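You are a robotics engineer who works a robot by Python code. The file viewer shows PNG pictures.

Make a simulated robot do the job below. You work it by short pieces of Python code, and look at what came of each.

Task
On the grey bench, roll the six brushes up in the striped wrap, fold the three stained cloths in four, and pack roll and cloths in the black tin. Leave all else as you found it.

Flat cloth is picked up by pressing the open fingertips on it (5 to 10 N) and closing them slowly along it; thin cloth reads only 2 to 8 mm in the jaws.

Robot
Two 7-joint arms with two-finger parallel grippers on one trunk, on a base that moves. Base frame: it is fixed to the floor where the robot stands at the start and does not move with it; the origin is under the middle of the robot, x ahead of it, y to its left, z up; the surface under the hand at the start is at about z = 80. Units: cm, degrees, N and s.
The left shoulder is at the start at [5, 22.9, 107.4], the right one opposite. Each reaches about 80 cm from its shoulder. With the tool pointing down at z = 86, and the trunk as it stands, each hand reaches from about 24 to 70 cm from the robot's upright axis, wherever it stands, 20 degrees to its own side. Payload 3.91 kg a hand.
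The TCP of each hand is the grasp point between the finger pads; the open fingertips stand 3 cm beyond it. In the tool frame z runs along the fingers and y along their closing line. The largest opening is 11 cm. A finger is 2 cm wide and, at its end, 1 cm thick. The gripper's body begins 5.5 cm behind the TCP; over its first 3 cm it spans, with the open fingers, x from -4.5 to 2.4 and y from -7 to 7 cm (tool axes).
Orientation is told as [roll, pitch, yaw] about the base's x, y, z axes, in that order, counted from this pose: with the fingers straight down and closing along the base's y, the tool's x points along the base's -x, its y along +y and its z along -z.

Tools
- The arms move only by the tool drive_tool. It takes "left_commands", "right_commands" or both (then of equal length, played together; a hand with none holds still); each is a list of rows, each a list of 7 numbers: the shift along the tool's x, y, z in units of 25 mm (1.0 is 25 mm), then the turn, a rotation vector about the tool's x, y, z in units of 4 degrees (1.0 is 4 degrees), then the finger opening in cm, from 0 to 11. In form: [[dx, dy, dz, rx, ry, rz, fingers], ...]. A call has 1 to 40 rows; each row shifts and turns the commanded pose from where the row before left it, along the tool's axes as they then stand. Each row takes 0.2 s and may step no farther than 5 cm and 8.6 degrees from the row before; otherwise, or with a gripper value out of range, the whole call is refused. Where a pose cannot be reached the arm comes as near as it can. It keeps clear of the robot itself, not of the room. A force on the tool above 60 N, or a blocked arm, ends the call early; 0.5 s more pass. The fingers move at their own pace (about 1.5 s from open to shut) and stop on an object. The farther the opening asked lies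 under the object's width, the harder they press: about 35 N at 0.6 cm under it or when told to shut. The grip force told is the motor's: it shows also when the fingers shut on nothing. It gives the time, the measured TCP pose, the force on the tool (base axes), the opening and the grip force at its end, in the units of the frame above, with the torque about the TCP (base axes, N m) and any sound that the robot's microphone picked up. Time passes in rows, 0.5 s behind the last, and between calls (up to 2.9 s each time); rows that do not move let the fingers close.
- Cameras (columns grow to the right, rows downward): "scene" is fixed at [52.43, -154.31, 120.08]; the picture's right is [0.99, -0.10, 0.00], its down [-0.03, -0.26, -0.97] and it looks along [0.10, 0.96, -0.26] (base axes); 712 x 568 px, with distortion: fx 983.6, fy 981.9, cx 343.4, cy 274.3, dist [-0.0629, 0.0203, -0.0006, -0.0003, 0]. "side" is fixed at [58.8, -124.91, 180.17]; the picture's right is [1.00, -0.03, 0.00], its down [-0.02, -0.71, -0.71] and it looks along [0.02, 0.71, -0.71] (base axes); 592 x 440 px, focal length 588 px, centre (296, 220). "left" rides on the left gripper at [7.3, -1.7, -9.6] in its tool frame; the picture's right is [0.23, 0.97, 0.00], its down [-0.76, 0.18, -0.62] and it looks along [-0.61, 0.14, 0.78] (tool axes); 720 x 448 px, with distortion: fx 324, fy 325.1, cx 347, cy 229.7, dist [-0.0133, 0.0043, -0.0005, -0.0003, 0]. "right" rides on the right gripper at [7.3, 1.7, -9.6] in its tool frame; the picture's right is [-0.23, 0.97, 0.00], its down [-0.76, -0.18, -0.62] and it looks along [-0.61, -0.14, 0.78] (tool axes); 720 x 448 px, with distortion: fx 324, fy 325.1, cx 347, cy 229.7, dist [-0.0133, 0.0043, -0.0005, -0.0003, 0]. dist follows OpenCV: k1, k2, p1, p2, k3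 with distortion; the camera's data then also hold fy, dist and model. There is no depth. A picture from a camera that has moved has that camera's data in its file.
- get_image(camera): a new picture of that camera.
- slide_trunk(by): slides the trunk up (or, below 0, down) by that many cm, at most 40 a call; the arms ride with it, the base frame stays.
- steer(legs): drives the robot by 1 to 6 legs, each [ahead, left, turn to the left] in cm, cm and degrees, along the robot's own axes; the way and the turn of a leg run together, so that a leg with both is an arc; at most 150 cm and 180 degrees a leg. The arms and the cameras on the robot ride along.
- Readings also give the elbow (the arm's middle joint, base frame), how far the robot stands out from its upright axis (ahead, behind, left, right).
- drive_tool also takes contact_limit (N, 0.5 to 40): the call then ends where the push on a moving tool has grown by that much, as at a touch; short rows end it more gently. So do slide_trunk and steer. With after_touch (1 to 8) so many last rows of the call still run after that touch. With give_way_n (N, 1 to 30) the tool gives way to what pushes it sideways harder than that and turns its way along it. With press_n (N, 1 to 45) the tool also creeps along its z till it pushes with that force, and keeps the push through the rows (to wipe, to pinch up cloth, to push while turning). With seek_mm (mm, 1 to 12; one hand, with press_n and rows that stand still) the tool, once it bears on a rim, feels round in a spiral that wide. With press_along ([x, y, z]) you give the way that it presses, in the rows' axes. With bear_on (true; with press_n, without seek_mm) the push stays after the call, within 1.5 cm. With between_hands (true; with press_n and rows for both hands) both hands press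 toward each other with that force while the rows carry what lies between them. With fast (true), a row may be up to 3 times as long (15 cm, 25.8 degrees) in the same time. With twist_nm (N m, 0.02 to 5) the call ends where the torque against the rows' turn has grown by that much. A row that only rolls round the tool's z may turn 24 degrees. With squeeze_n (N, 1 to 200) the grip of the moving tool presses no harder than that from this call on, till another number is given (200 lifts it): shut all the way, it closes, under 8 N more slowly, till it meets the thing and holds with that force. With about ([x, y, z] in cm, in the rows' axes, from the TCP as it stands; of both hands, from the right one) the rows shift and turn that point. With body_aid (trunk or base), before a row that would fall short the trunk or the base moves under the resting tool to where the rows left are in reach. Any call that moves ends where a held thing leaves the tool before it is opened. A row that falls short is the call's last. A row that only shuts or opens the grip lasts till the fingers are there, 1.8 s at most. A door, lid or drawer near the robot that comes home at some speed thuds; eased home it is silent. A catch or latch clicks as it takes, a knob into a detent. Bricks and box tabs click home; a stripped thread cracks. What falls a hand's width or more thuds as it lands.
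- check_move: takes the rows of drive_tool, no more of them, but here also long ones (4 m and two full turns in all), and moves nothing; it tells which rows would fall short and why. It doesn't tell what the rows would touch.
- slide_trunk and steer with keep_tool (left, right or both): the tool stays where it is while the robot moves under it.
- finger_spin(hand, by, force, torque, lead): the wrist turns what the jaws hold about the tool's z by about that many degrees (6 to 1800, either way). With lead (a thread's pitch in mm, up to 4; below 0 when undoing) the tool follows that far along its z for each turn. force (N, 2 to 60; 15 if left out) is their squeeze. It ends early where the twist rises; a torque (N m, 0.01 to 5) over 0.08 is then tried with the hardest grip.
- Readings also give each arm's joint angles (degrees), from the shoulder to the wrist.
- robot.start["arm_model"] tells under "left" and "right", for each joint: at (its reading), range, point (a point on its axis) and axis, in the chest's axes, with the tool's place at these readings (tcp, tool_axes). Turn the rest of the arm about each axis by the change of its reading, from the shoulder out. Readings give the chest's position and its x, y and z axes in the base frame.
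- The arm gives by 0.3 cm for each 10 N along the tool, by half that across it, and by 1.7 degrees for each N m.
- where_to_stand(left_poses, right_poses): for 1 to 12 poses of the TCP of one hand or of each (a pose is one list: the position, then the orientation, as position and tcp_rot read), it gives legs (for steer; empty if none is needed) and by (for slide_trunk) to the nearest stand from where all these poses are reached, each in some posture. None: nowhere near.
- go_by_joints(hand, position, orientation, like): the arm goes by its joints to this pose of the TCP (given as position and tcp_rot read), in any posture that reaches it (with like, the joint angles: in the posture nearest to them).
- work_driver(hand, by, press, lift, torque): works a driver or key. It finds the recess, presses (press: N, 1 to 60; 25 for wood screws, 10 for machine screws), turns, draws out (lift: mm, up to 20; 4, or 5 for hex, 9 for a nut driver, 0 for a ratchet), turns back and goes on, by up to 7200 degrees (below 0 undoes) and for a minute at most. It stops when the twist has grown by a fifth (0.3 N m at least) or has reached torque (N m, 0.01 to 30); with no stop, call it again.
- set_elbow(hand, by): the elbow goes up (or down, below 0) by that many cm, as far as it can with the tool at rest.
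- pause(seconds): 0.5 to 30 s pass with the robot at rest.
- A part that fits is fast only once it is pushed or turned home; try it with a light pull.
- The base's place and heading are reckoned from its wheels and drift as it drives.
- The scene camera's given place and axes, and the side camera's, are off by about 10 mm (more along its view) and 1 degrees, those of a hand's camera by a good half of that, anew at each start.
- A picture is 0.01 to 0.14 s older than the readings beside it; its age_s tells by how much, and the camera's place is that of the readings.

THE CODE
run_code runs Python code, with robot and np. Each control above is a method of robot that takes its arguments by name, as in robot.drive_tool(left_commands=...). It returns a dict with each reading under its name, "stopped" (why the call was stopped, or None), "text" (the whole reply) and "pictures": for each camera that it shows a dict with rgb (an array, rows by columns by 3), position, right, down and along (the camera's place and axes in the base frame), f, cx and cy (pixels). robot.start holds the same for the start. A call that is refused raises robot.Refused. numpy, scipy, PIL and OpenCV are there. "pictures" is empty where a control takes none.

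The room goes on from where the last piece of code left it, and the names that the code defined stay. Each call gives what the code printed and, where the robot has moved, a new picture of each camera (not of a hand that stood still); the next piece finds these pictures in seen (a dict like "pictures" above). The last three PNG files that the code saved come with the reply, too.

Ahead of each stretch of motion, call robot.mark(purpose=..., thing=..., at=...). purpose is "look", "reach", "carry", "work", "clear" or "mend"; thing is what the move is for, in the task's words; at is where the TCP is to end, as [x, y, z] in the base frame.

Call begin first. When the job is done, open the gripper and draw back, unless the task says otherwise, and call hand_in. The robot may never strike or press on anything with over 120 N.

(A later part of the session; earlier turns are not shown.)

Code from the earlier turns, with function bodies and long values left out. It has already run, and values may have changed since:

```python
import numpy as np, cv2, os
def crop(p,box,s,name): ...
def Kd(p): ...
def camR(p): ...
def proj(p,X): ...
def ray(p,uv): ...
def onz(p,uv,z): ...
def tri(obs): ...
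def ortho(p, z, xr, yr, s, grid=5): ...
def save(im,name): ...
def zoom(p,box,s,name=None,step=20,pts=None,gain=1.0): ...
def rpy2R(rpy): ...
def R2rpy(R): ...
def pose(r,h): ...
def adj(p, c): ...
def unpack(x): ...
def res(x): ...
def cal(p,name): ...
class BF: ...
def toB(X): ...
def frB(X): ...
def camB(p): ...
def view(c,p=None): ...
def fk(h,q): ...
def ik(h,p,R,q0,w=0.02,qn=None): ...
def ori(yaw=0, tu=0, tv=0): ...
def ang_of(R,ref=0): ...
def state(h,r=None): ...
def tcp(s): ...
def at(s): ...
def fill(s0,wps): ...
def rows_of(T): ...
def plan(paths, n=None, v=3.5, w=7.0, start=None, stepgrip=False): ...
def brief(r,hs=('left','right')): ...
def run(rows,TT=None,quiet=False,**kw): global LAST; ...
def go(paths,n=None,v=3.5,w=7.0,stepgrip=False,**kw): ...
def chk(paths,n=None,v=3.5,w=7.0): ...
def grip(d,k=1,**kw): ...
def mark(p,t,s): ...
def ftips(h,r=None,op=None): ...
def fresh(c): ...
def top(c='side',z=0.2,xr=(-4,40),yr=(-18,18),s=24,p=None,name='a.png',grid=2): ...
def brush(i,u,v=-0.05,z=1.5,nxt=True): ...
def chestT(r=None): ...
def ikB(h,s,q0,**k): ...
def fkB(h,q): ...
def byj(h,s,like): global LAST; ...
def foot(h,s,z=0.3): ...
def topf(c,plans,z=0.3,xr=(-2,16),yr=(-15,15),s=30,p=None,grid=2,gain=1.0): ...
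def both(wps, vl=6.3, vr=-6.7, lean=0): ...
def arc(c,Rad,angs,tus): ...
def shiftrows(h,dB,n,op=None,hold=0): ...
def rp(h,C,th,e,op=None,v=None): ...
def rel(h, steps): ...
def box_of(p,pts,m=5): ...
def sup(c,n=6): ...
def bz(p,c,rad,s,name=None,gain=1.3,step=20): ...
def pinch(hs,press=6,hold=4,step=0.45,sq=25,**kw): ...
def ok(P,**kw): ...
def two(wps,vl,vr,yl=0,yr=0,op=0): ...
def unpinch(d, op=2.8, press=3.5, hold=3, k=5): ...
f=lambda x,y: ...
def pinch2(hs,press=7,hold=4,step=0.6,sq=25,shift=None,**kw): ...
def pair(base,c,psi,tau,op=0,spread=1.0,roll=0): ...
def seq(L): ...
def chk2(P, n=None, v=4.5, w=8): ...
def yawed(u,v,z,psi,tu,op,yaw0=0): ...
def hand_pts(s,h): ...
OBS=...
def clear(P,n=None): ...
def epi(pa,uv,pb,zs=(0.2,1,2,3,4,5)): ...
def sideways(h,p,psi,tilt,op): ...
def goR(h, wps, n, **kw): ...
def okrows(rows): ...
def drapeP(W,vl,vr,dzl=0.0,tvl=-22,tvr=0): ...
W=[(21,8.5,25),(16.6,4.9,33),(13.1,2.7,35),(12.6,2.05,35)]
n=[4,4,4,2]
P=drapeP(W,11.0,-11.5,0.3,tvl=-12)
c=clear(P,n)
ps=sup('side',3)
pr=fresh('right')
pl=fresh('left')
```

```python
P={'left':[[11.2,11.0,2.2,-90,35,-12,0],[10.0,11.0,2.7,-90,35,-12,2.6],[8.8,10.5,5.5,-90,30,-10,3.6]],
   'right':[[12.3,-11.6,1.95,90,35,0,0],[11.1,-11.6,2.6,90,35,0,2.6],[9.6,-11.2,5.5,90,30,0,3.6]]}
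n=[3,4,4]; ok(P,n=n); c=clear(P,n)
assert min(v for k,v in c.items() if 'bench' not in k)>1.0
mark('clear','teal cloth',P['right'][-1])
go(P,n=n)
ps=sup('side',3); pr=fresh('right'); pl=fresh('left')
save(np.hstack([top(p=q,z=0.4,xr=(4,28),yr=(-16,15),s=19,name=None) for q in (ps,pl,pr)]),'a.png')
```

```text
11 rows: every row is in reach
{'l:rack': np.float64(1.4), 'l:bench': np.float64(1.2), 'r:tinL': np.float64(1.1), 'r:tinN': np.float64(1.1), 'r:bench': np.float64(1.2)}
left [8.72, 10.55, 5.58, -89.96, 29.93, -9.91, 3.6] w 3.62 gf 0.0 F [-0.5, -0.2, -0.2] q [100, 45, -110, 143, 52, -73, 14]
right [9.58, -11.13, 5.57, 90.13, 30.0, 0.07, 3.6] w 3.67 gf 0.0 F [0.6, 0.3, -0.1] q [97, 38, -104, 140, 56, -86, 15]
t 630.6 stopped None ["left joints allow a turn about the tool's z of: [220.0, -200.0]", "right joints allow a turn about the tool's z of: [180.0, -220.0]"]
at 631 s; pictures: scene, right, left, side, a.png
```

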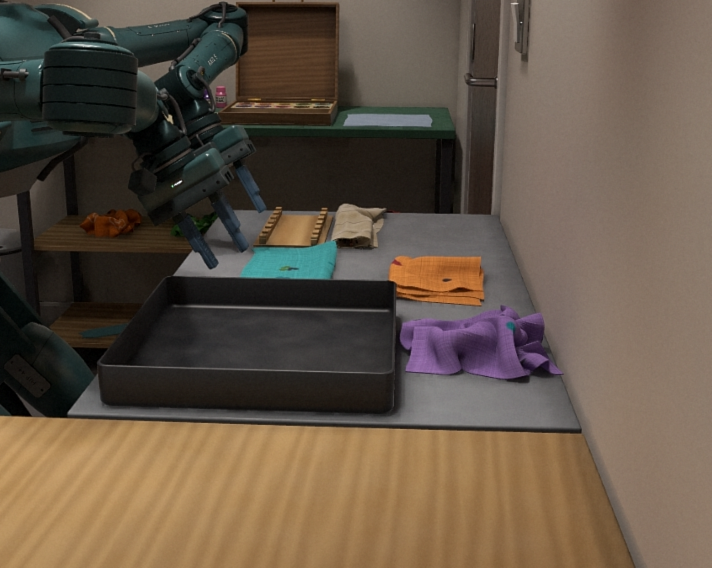

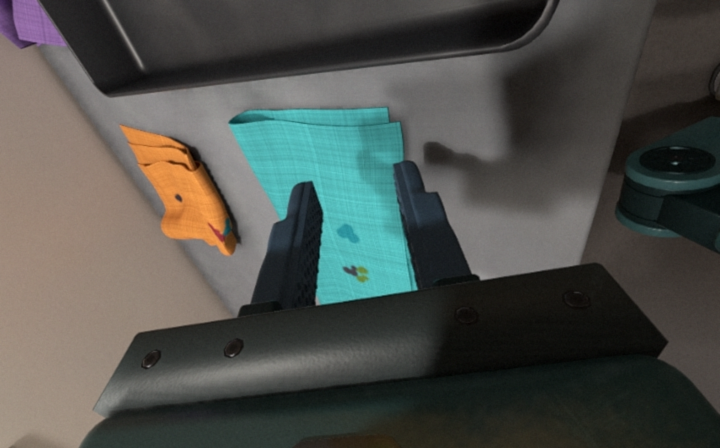

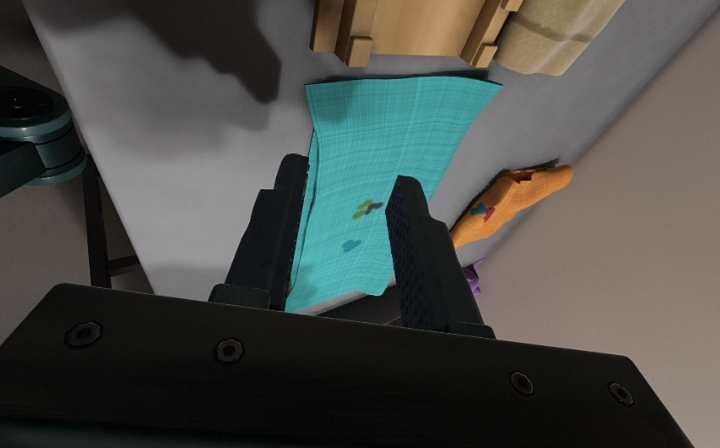

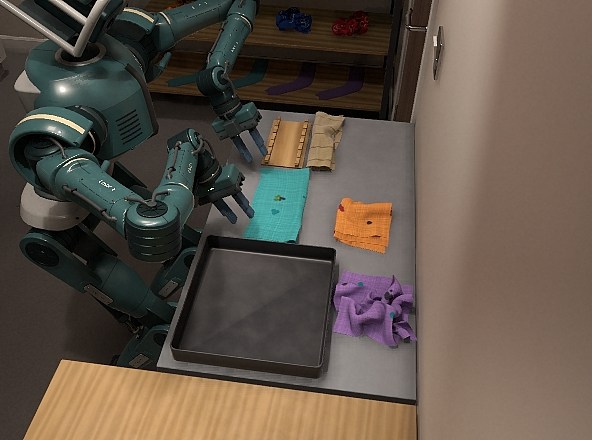

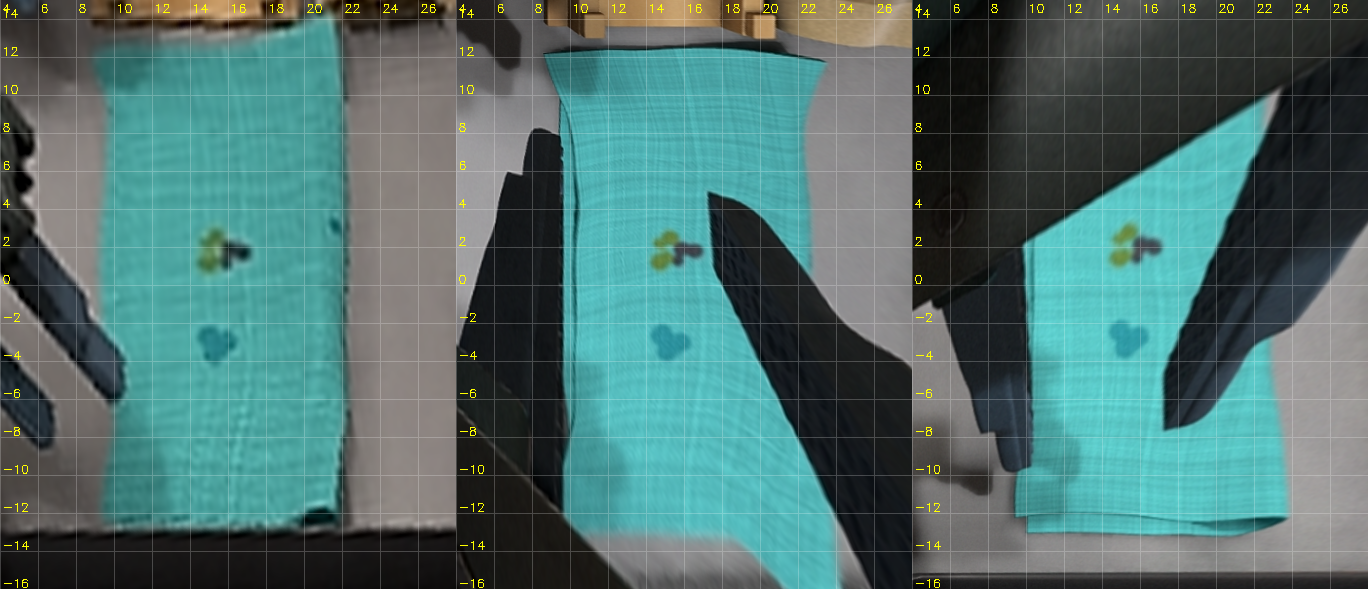

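```python
P={'left':[[9.5,5,5.5,-45,29,-4,3.6],[10.2,0.3,4.0,-3,28,0,3.6],[10.3,-0.2,2.3,0,28,0,3.6]],'right':[[16,-8,6,45,10,0,3.6],[20.5,-1,4.8,3,-11,0,3.6],[20.7,-0.2,3.4,0,-12,0,3.6]]}
n=[7,7,3]; ok(P,n=n); clear(P,n)
mark('reach','teal cloth',P['left'][-1])
go(P,n=n)
ps=sup('side',3); pr=sup('right',3); pl=sup('left',4); S=[state('left'),state('right')]
S[0][2]=0.4;S[1][2]=0.4
save(np.hstack([topf('side',S,0.4,(6,26),(-14,14),22,p=ps),topf('right',S,0.8,(6,26),(-14,14),22,p=pr)]),'a.png')
save(topf('left',S,0.25,(6,14),(-5,5),90,p=pl,grid=1,gain=1.2),'b.png')
```

```text
17 rows: every row is in reach
{'l:bench': np.float64(1.83), 'r:tinL': np.float64(2.9), 'r:bench': np.float64(3.19)}
left [10.34, -0.18, 2.27, -0.04, 28.0, -0.12, 3.6] w 3.62 gf 0.1 F [-0.6, -0.3, 0.1] q [81, 15, -95, 122, 52, -96, 106]
right [20.73, -0.28, 3.31, 0.05, -12.0, -0.51, 3.6] w 3.67 gf 0.0 F [0.1, 0.0, 0.1] q [87, 7, -91, 65, 98, -94, 58]
t 634.5 stopped None ["left joints allow a turn about the tool's z of: [300.0, -80.0]", "right joints allow a turn about the tool's z of: [110.0, -230.0]"]
at 634 s; pictures: scene, right, left, side, a.png, b.png
```

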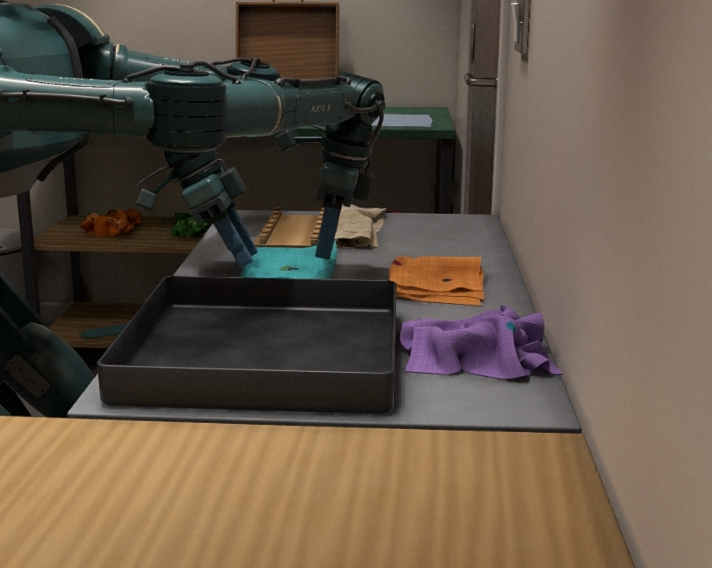

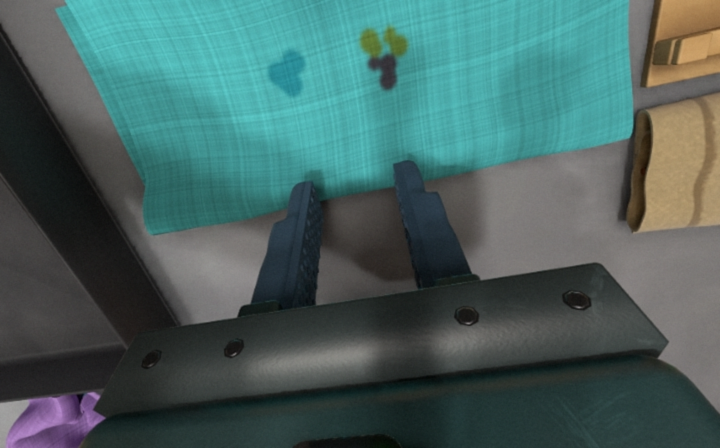

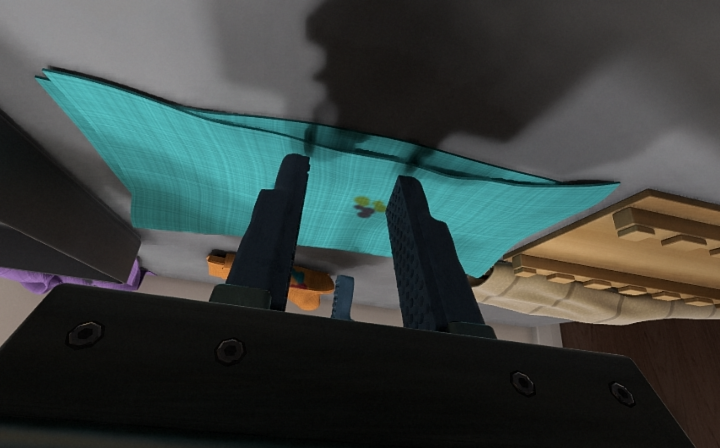

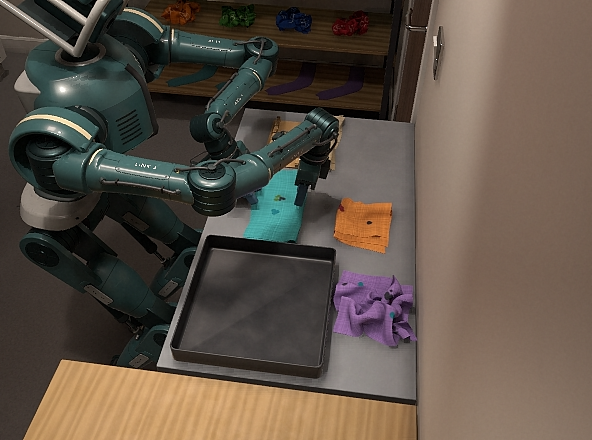

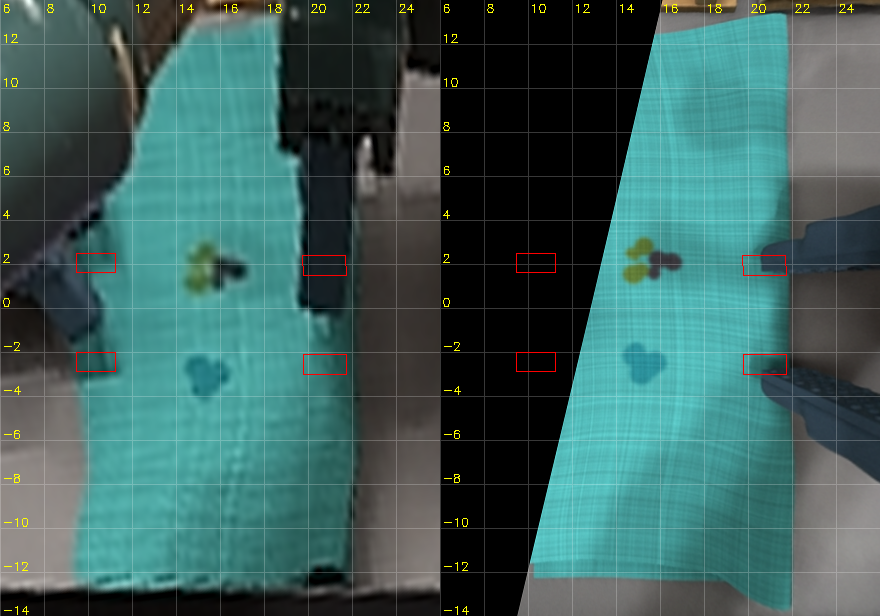

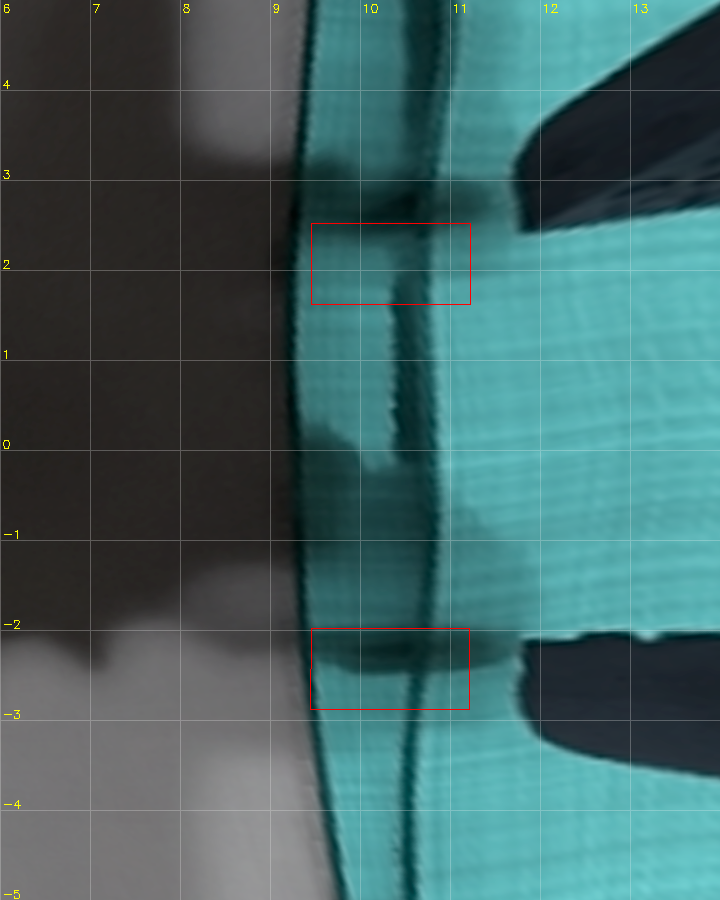

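```python
P={'left':[[10.25,-0.2,0.92,0,28,0,3.6]],'right':[[20.8,-0.25,0.65,0,-12,0,3.6]]}
mark('reach','teal cloth',P['left'][-1])
go(P,n=[5])
r=pinch2(['left','right'],press=7,hold=4,step=0.45)
ps=sup('side',3)
save(bz(ps,np.array([16,0,1.]),14,800),'a.png')
```

```text
left [10.26, -0.25, 0.91, -0.04, 28.0, -0.12, 3.6] w 3.62 gf 0.0 F [-0.6, 0.0, -0.1] q [80, 15, -96, 121, 50, -96, 106]
right [20.79, -0.26, 0.64, -0.24, -12.0, 0.15, 3.6] w 3.56 gf 0.2 F [0.2, 0.1, 0.1] q [85, 7, -93, 64, 97, -91, 58]
t 636.1 stopped None ["left joints allow a turn about the tool's z of: [310.0, -90.0]", "right joints allow a turn about the tool's z of: [110.0, -230.0]"]
left [10.58, -0.24, 0.87, 0.22, 28.7, -0.18, 0.0] w 0.41 gf 21.6 F [1.6, -1.1, 7.1] q [79, 15, -96, 121, 49, -95, 106]
right [20.62, -0.19, 0.38, -0.34, -11.8, 0.37, 0.0] w 0.22 gf 21.0 F [-2.4, 0.2, 7.4] q [85, 7, -93, 65, 97, -91, 58]
t 640.5 stopped None ["left joints allow a turn about the tool's z of: [310.0, -90.0]", "right joints allow a turn about the tool's z of: [110.0, -230.0]"]
at 641 s; pictures: scene, right, left, side, a.png
```

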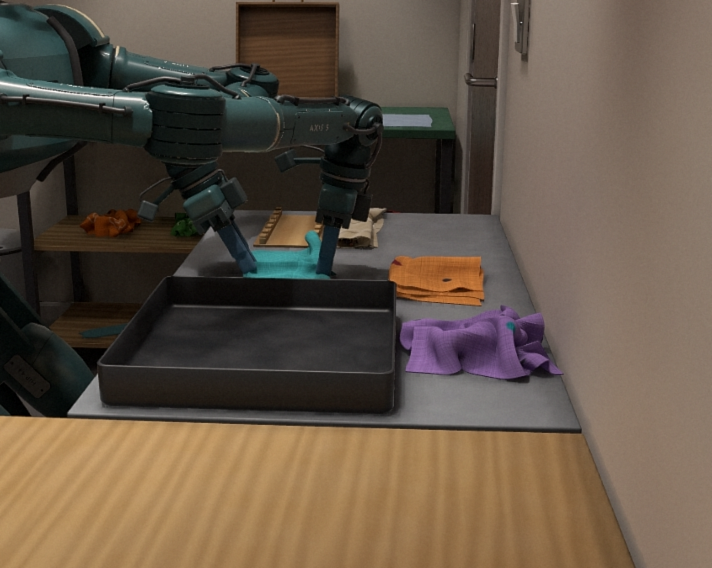

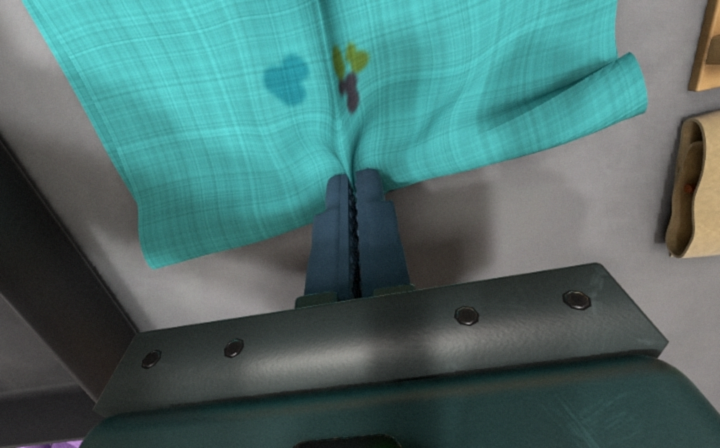

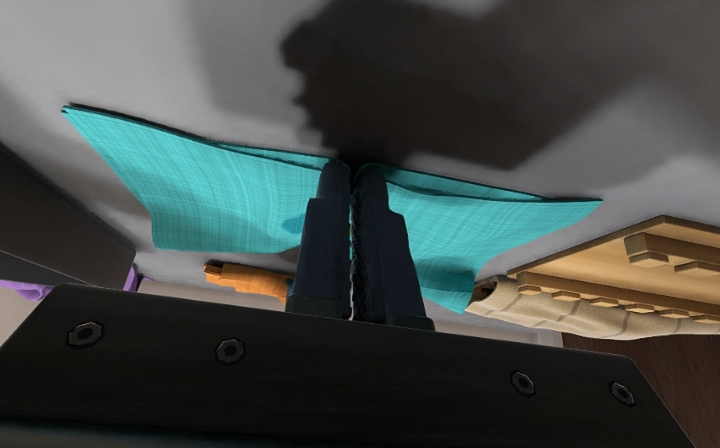

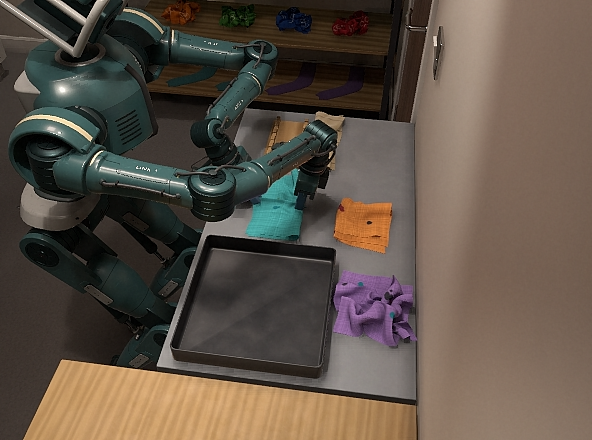

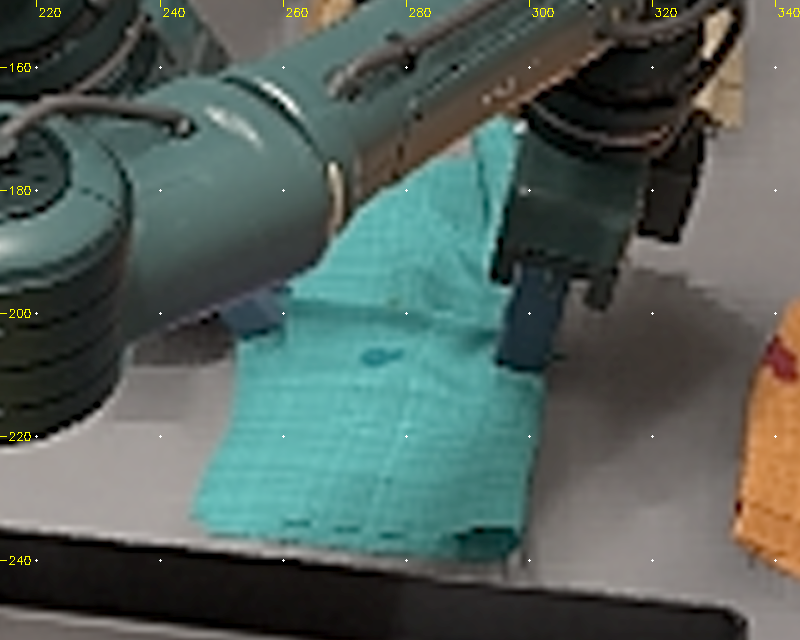

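```python
base={h:list(state(h)) for h in ('left','right')}
base['left'][2]=0.8; base['right'][2]=0.45
c0=np.mean([base[h][:3] for h in base],0); print(c0)
OBS['orange']=((30,43),(-13,4),(0,3))
L=[pair(base,c0+[0,0,3],0,0,spread=1.02),pair(base,c0+[0.5,0,8.5],-2,0,spread=1.03),pair(base,c0+[3,1,14.5],-14,2,spread=1.03),
   pair(base,(26,6,16.5),-48,12,spread=1.02),pair(base,(36,11,15.5),-78,26,spread=1.01),pair(base,(43,12,13.2),-90,35,spread=1.0)]
W=[((43.4,12,11.3),35),((39.2,12,10.3),33),((35.7,12,7.4),28),((32.9,12,3.7),22),((32.1,12,1.7),19)]
L2=[pair(base,c,-90,t,spread=1.0) for c,t in W]
chk2(seq(L+L2)); clear(seq(L+L2))
```

```text
[15.60222688 -0.21309173  0.625     ]
every row is in reach
{'l:roll': np.float64(1.0), 'l:bench': np.float64(0.38), 'r:orange': np.float64(1.5), 'r:bench': np.float64(0.17)}
at 641 s; pictures: scene, side
```

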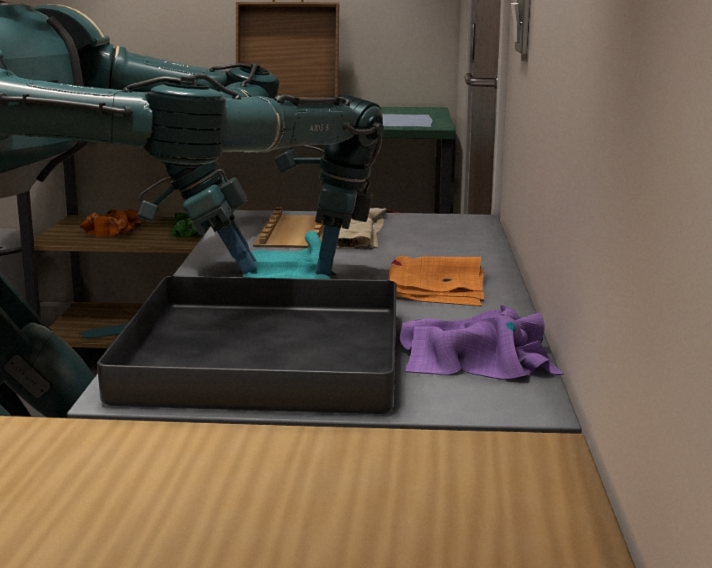

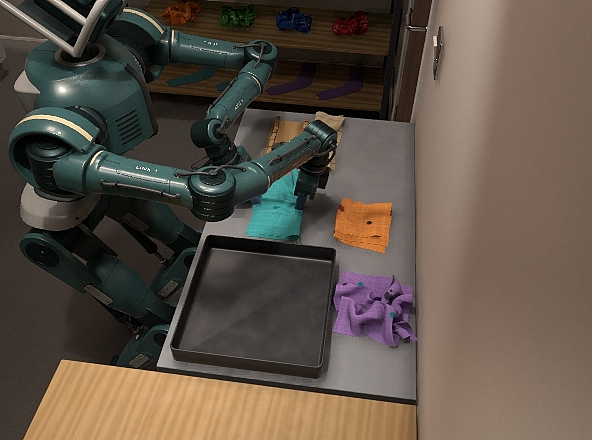

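```python
L[-1]=pair(base,(43.8,12,13.2),-90,35,spread=1.0)
P=seq(L); n=[4,4,4,6,5,6]; ok(P,n=n)
mark('work','teal cloth',P['right'][-1])
go(P,n=n)
save(bz(sup('side',3),np.array([42,12,7.]),12,700),'a.png')
save(bz(sup('scene',3),np.array([42,12,7.]),12,700),'b.png')
```

```text
29 rows: every row is in reach
left [43.85, 17.05, 12.72, -89.75, 34.38, -28.83, 0.0] w 0.38 gf 21.2 F [-0.5, -2.8, 0.0] q [82, 29, -69, 53, 92, -59, -82]
right [43.87, 7.07, 12.67, -90.49, 35.36, 12.06, 0.0] w 0.22 gf 20.8 F [0.4, 3.2, -0.8] q [92, -11, -90, 27, 78, -57, 129]
t 646.8 stopped None ["left joints allow a turn about the tool's z of: [90.0, -250.0]", "right joints allow a turn about the tool's z of: [40.0, -300.0]"]
at 648 s; pictures: scene, right, left, side, a.png, b.png
```

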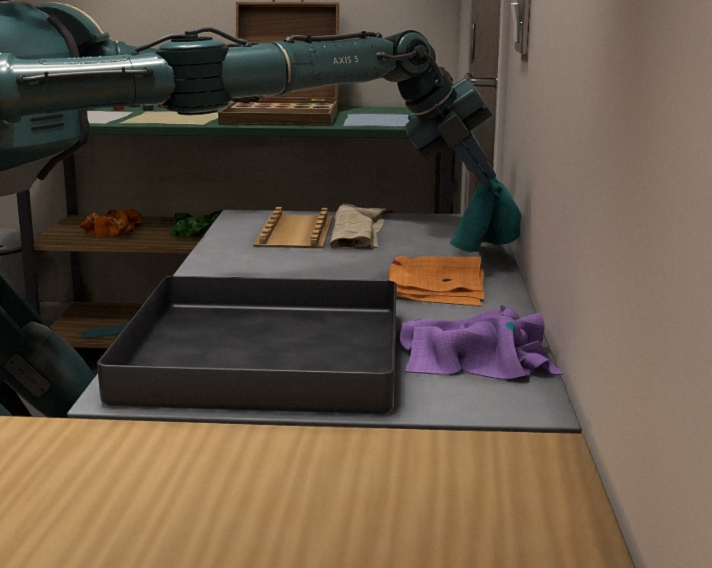

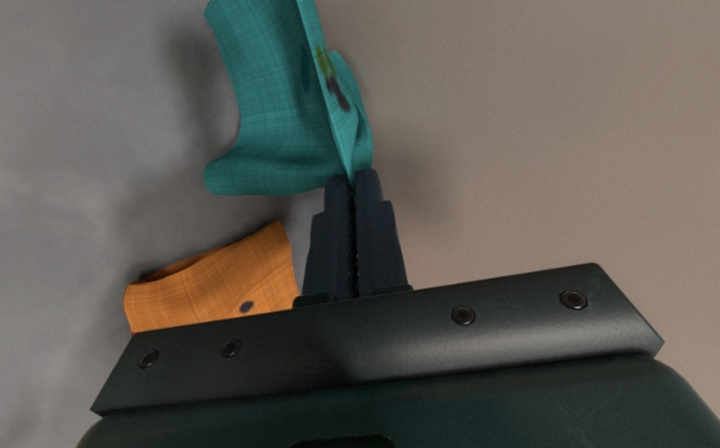

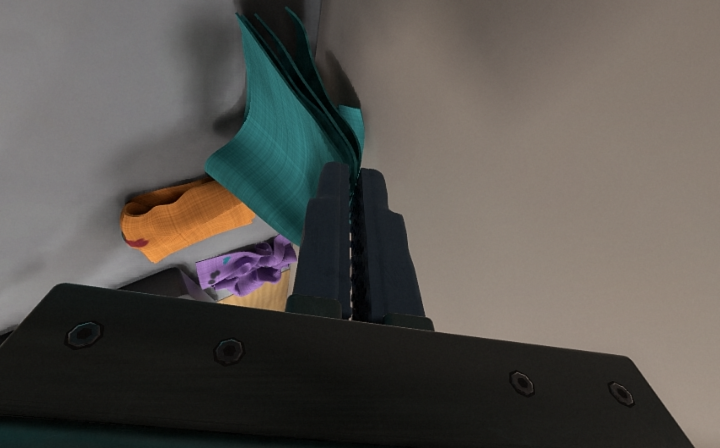

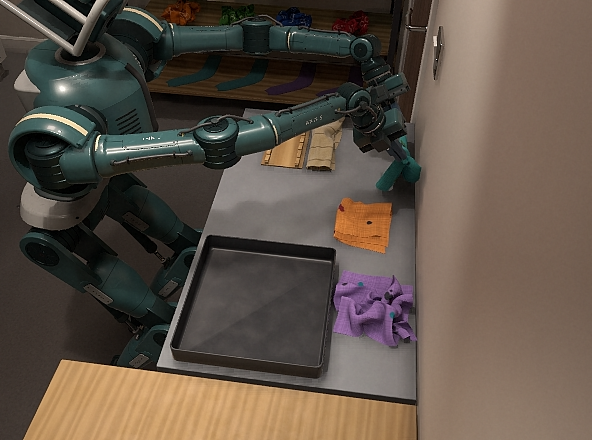

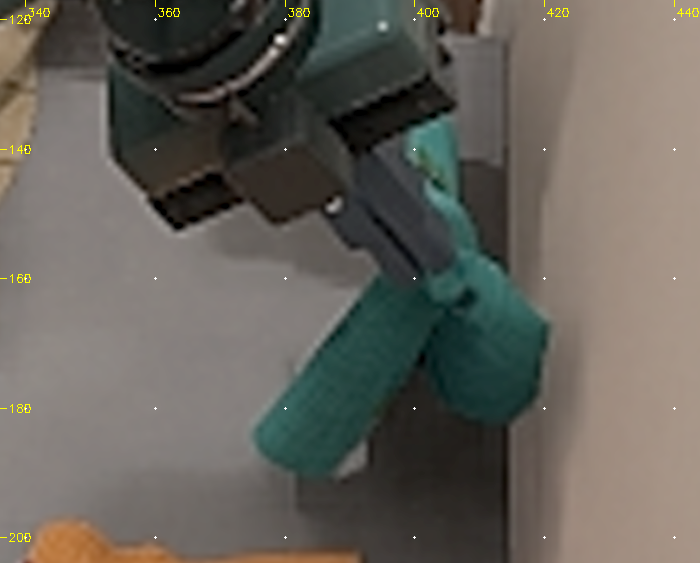

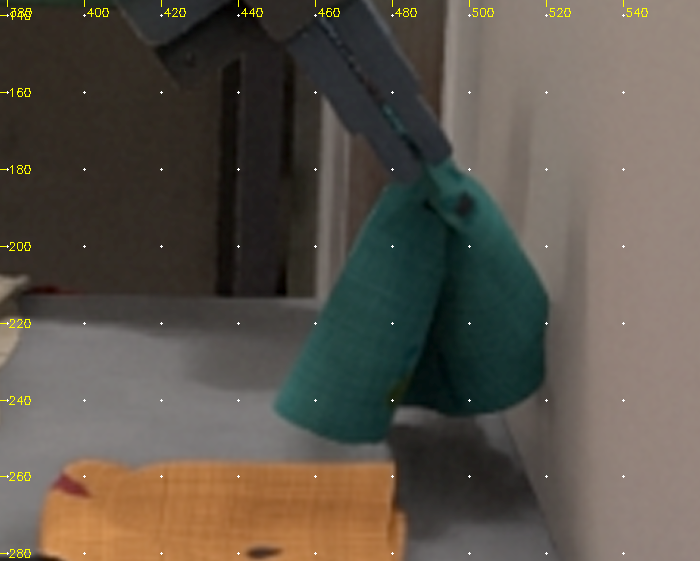

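```python
W=[((43.9,12,10.75),37),((38.7,12,9.5),40)]
P=seq([pair(base,c,-90,t,spread=0.975) for c,t in W]); n=[3,7]; ok(P,n=n)
mark('carry','teal cloth',P['right'][-1])
go(P,n=n)
save(bz(sup('scene',3),np.array([41,12,5.]),10,700),'b.png')
```

```text
10 rows: every row is in reach
left [38.63, 16.94, 9.64, -89.81, 39.77, -28.57, 0.0] w 0.38 gf 20.8 F [-0.3, -1.8, 0.1] q [76, 43, -74, 78, 86, -47, -69]
right [38.68, 7.04, 9.32, -90.47, 40.18, 11.55, 0.0] w 0.22 gf 21.4 F [0.5, 2.0, -0.4] q [94, 2, -101, 62, 66, -54, 158]
t 650.0 stopped None ["left joints allow a turn about the tool's z of: [100.0, -240.0]", "right joints allow a turn about the tool's z of: [50.0, -330.0]"]
at 650 s; pictures: scene, right, left, side, b.png
```

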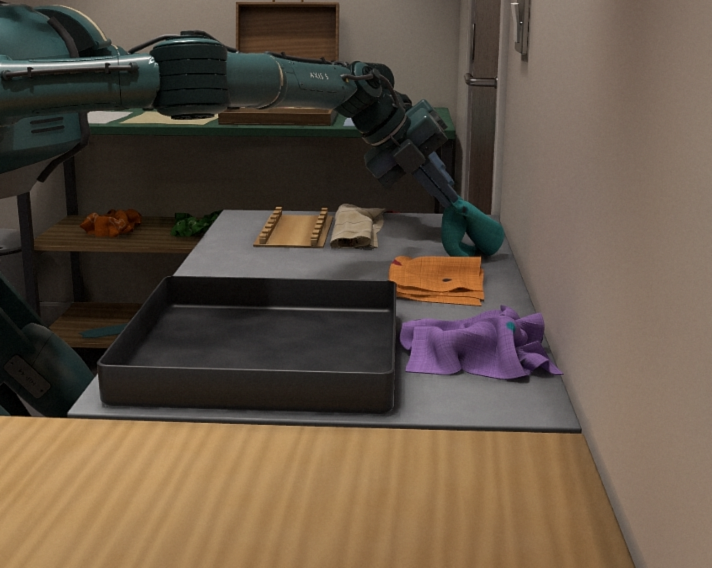

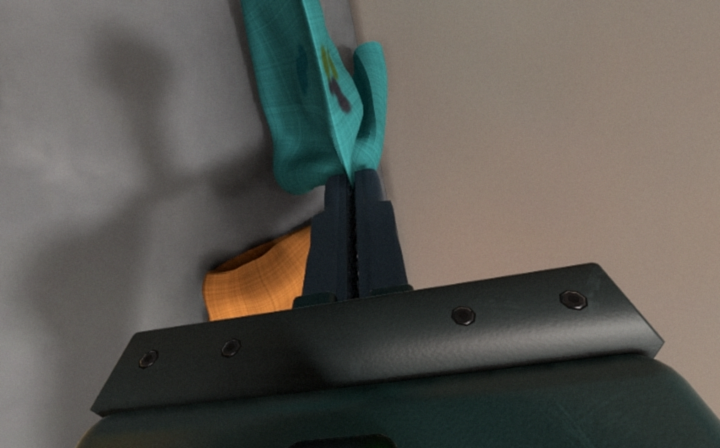

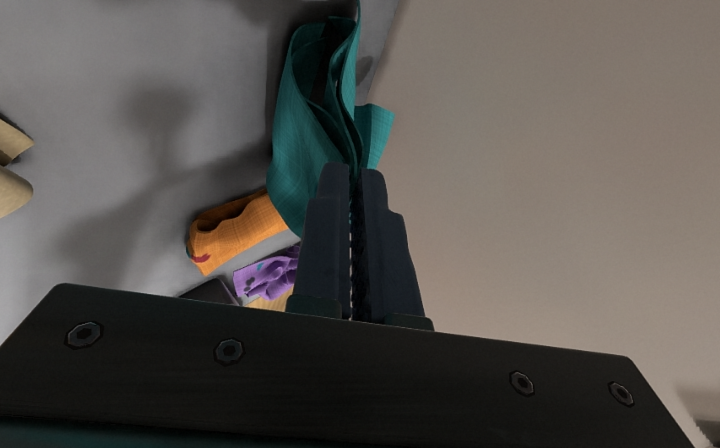

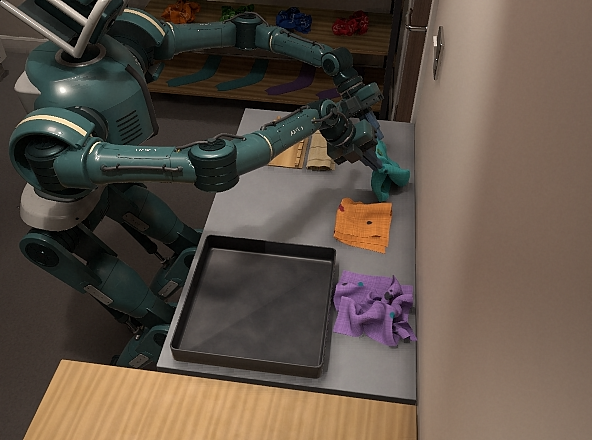

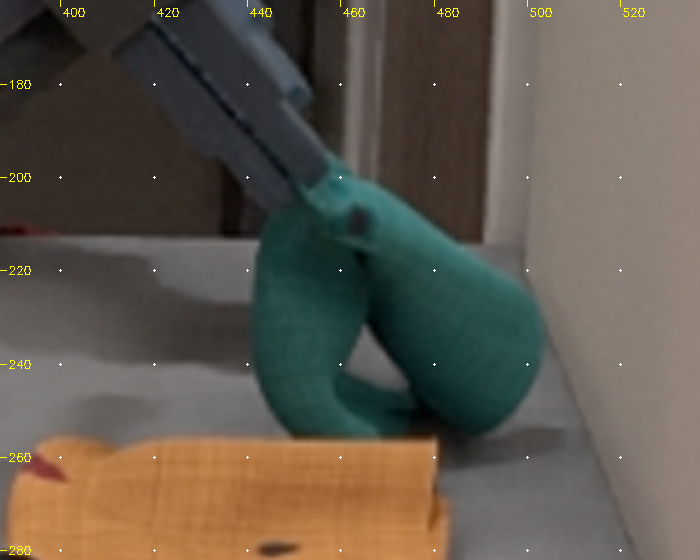

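```python
W=[((35.9,12.2,7.0),32),((34.0,12.3,3.7),23),((33.4,12.3,1.75),19)]
P=seq([pair(base,c,-90,t,spread=0.975) for c,t in W]); n=[4,4,3]; ok(P,n=n); clear(P,n)
mark('carry','teal cloth',P['right'][-1])
go(P,n=n)
save(bz(sup('side',3),np.array([39,12,2.]),11,700),'a.png')
save(bz(sup('scene',3),np.array([39,12,2.]),10,700),'b.png')
```

```text
11 rows: every row is in reach
{'l:roll': np.float64(2.2), 'l:bench': np.float64(1.15), 'r:orange': np.float64(1.9), 'r:bench': np.float64(1.05)}
left [33.37, 17.22, 2.02, -90.05, 18.7, -28.55, 0.0] w 0.35 gf 21.0 F [-0.2, -1.6, 0.7] q [74, 41, -77, 74, 95, -60, -68]
right [33.49, 7.37, 1.51, -90.17, 19.74, 11.74, 0.0] w 0.22 gf 21.3 F [0.0, 1.6, 0.3] q [87, -1, -98, 54, 82, -61, 147]
t 653.0 stopped None ["left joints allow a turn about the tool's z of: [100.0, -240.0]", "right joints allow a turn about the tool's z of: [20.0, -310.0]"]
at 653 s; pictures: scene, right, left, side, a.png, b.png
```

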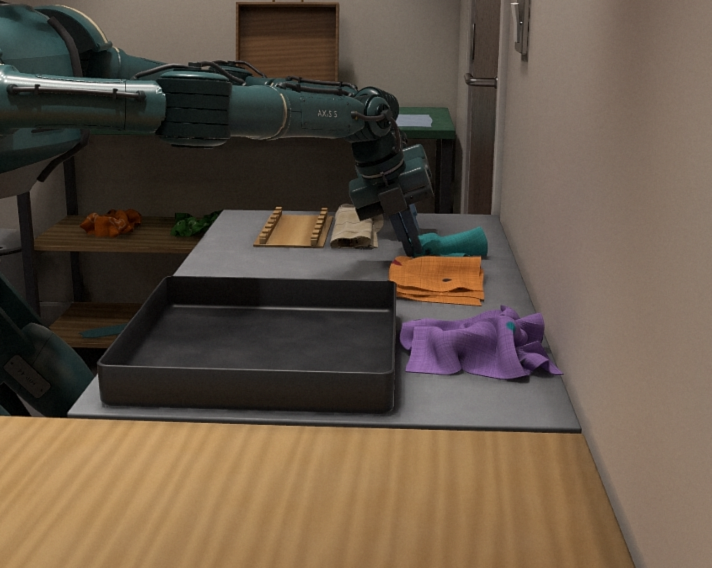

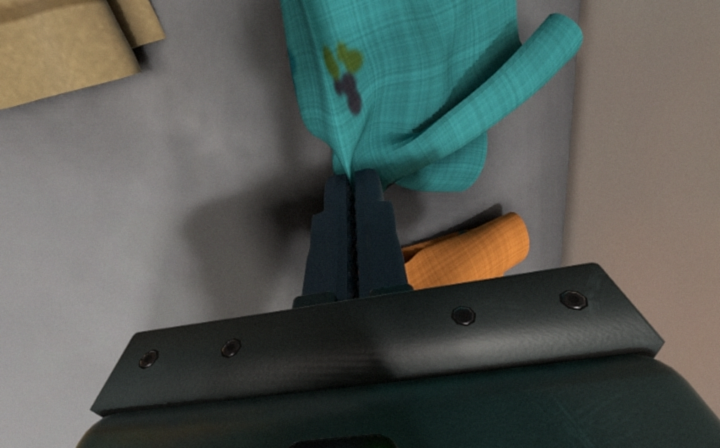

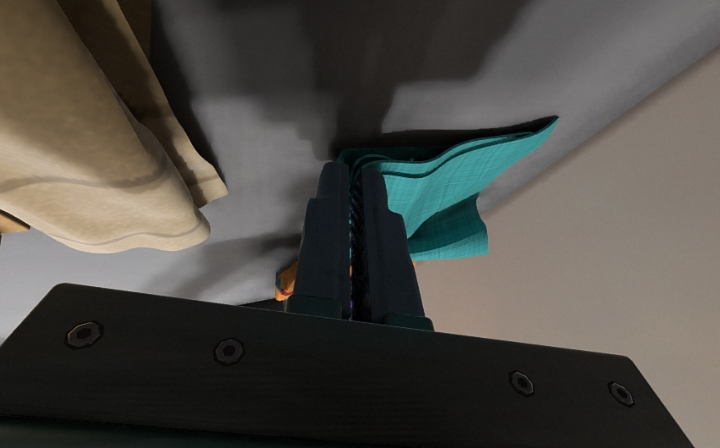

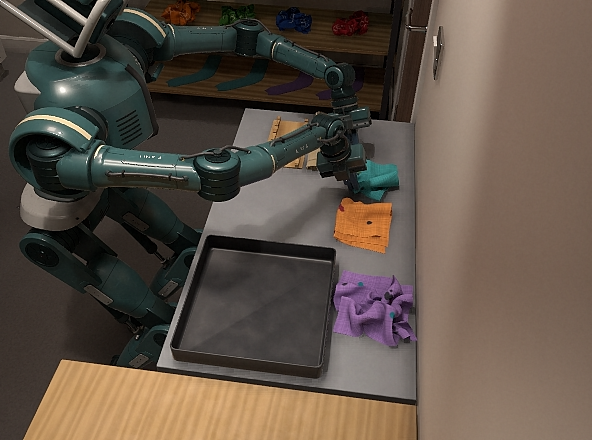

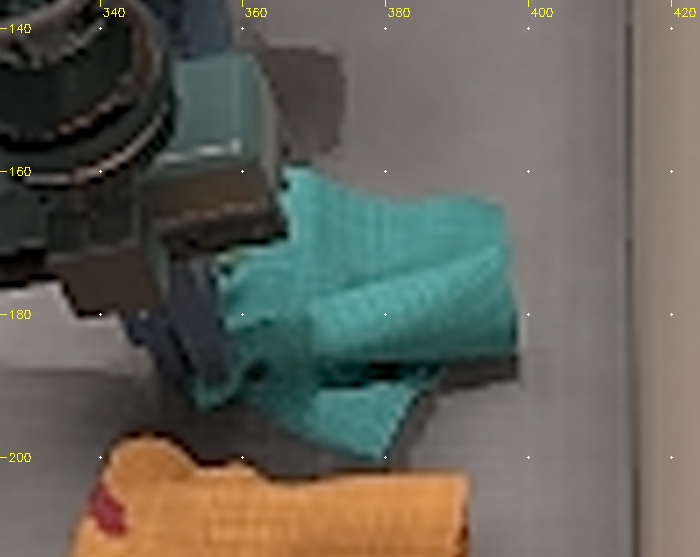

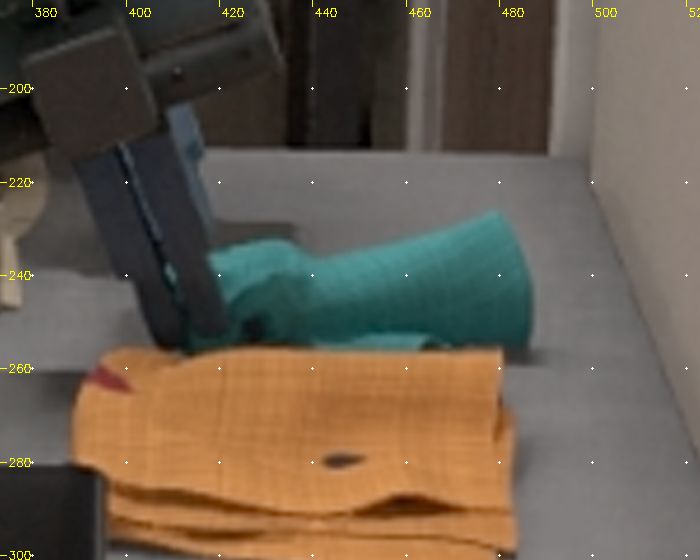

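```python
L=[pair(base,(32.5,12.3,2.3),-90,19,op=2.5,spread=0.98),pair(base,(32.0,12.3,3.8),-90,17,op=3.6,spread=1.02),pair(base,(31.5,12.0,8),-90,15,op=3.6,spread=1.15)]
P=seq(L); n=[4,3,4]; ok(P,n=n); c=clear(P,n)
mark('clear','teal cloth',P['right'][-1])
go(P,n=n)
ps=sup('side',4); pr=sup('right',2); pl=sup('left',2)
save(np.hstack([top(p=q,z=0.6,xr=(27,49),yr=(0,24),s=21,name=None) for q in (ps,pl,pr)]),'a.png')
save(bz(sup('scene',3),np.array([39,12,2.]),10,700),'b.png')
```

```text
11 rows: every row is in reach
{'l:roll': np.float64(0.4), 'l:bench': np.float64(1.2), 'r:orange': np.float64(1.8), 'r:bench': np.float64(0.96)}
left [31.51, 17.77, 8.14, -89.85, 14.9, -28.71, 3.6] w 3.59 gf 0.0 F [-0.5, 0.0, -0.1] q [79, 43, -74, 78, 98, -69, -63]
right [31.59, 6.14, 7.87, -90.23, 15.43, 11.77, 3.6] w 3.62 gf 0.0 F [0.2, 0.3, -0.2] q [93, 3, -94, 60, 89, -70, 147]
t 655.9 stopped None ["left joints allow a turn about the tool's z of: [110.0, -240.0]", "right joints allow a turn about the tool's z of: [20.0, -310.0]"]
at 656 s; pictures: scene, right, left, side, a.png, b.png
```

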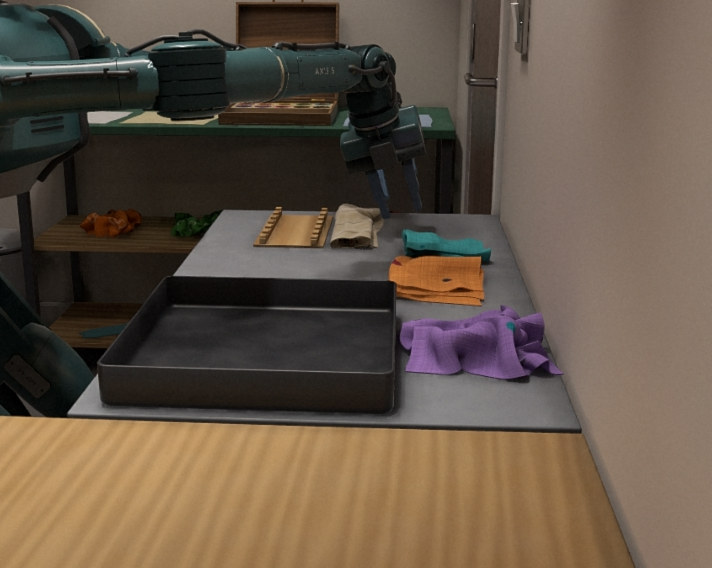

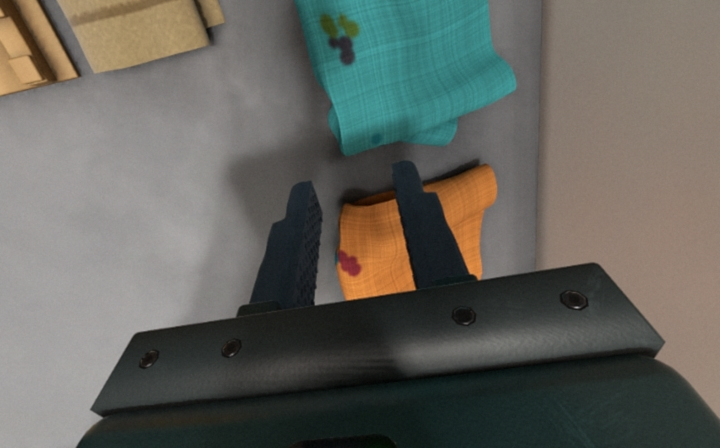

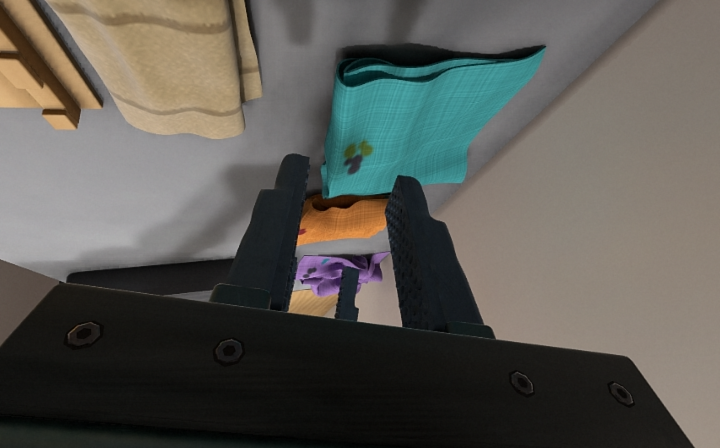

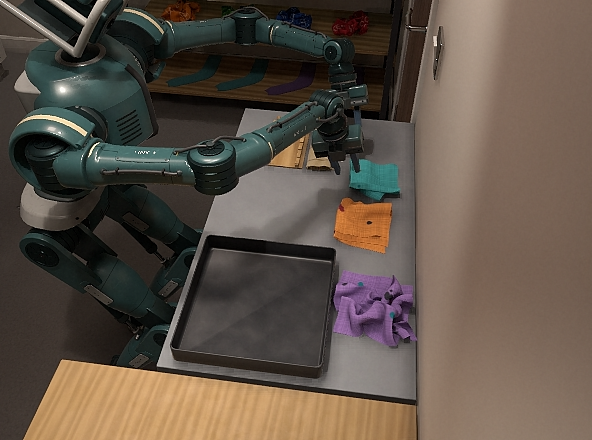

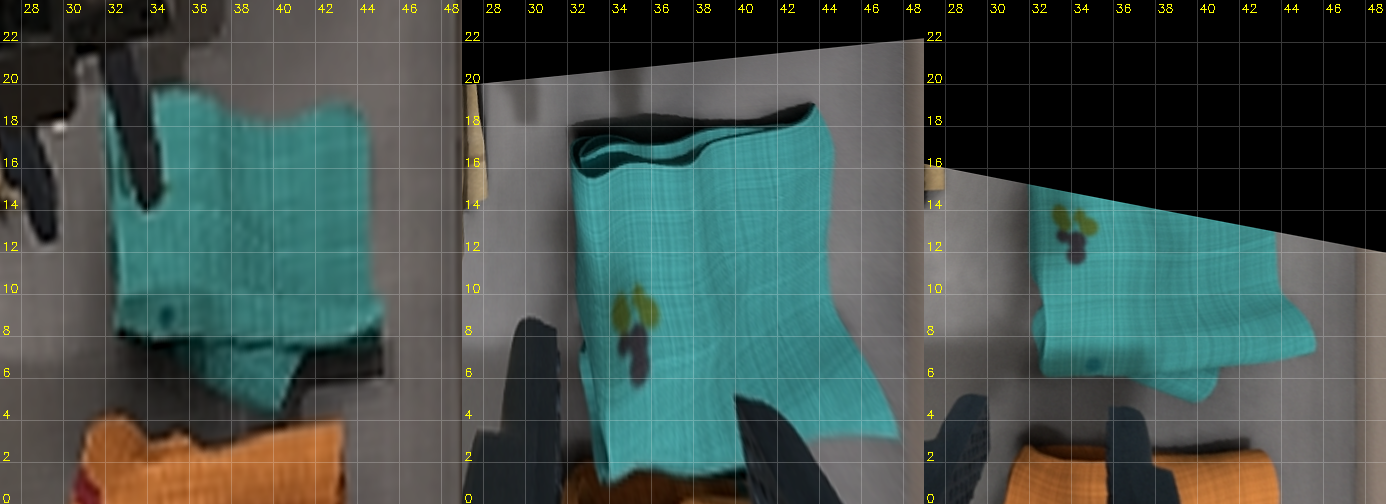

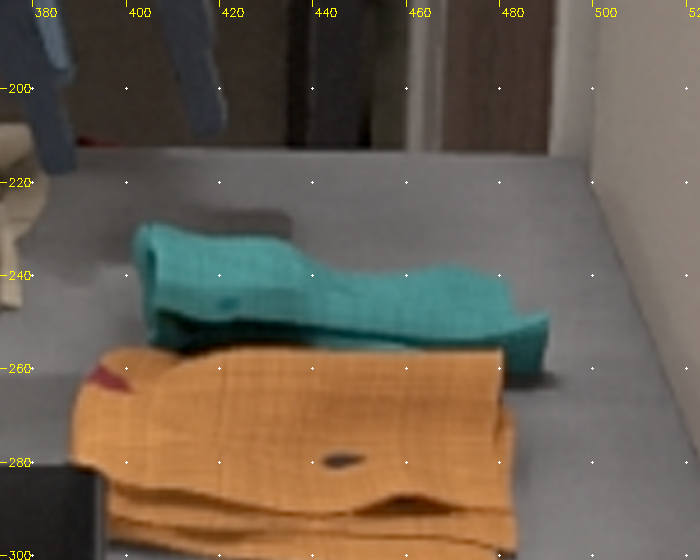

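```python
ps=sup('side',10); pc=sup('scene',10)
save(zoom(ps,(325,262,425,355),10,None,step=10,gain=1.3),'a.png')
save(zoom(pc,(390,295,575,390),6.5,None,step=10,gain=1.3),'b.png')
```

```text
at 656 s; pictures: a.png, b.png
```

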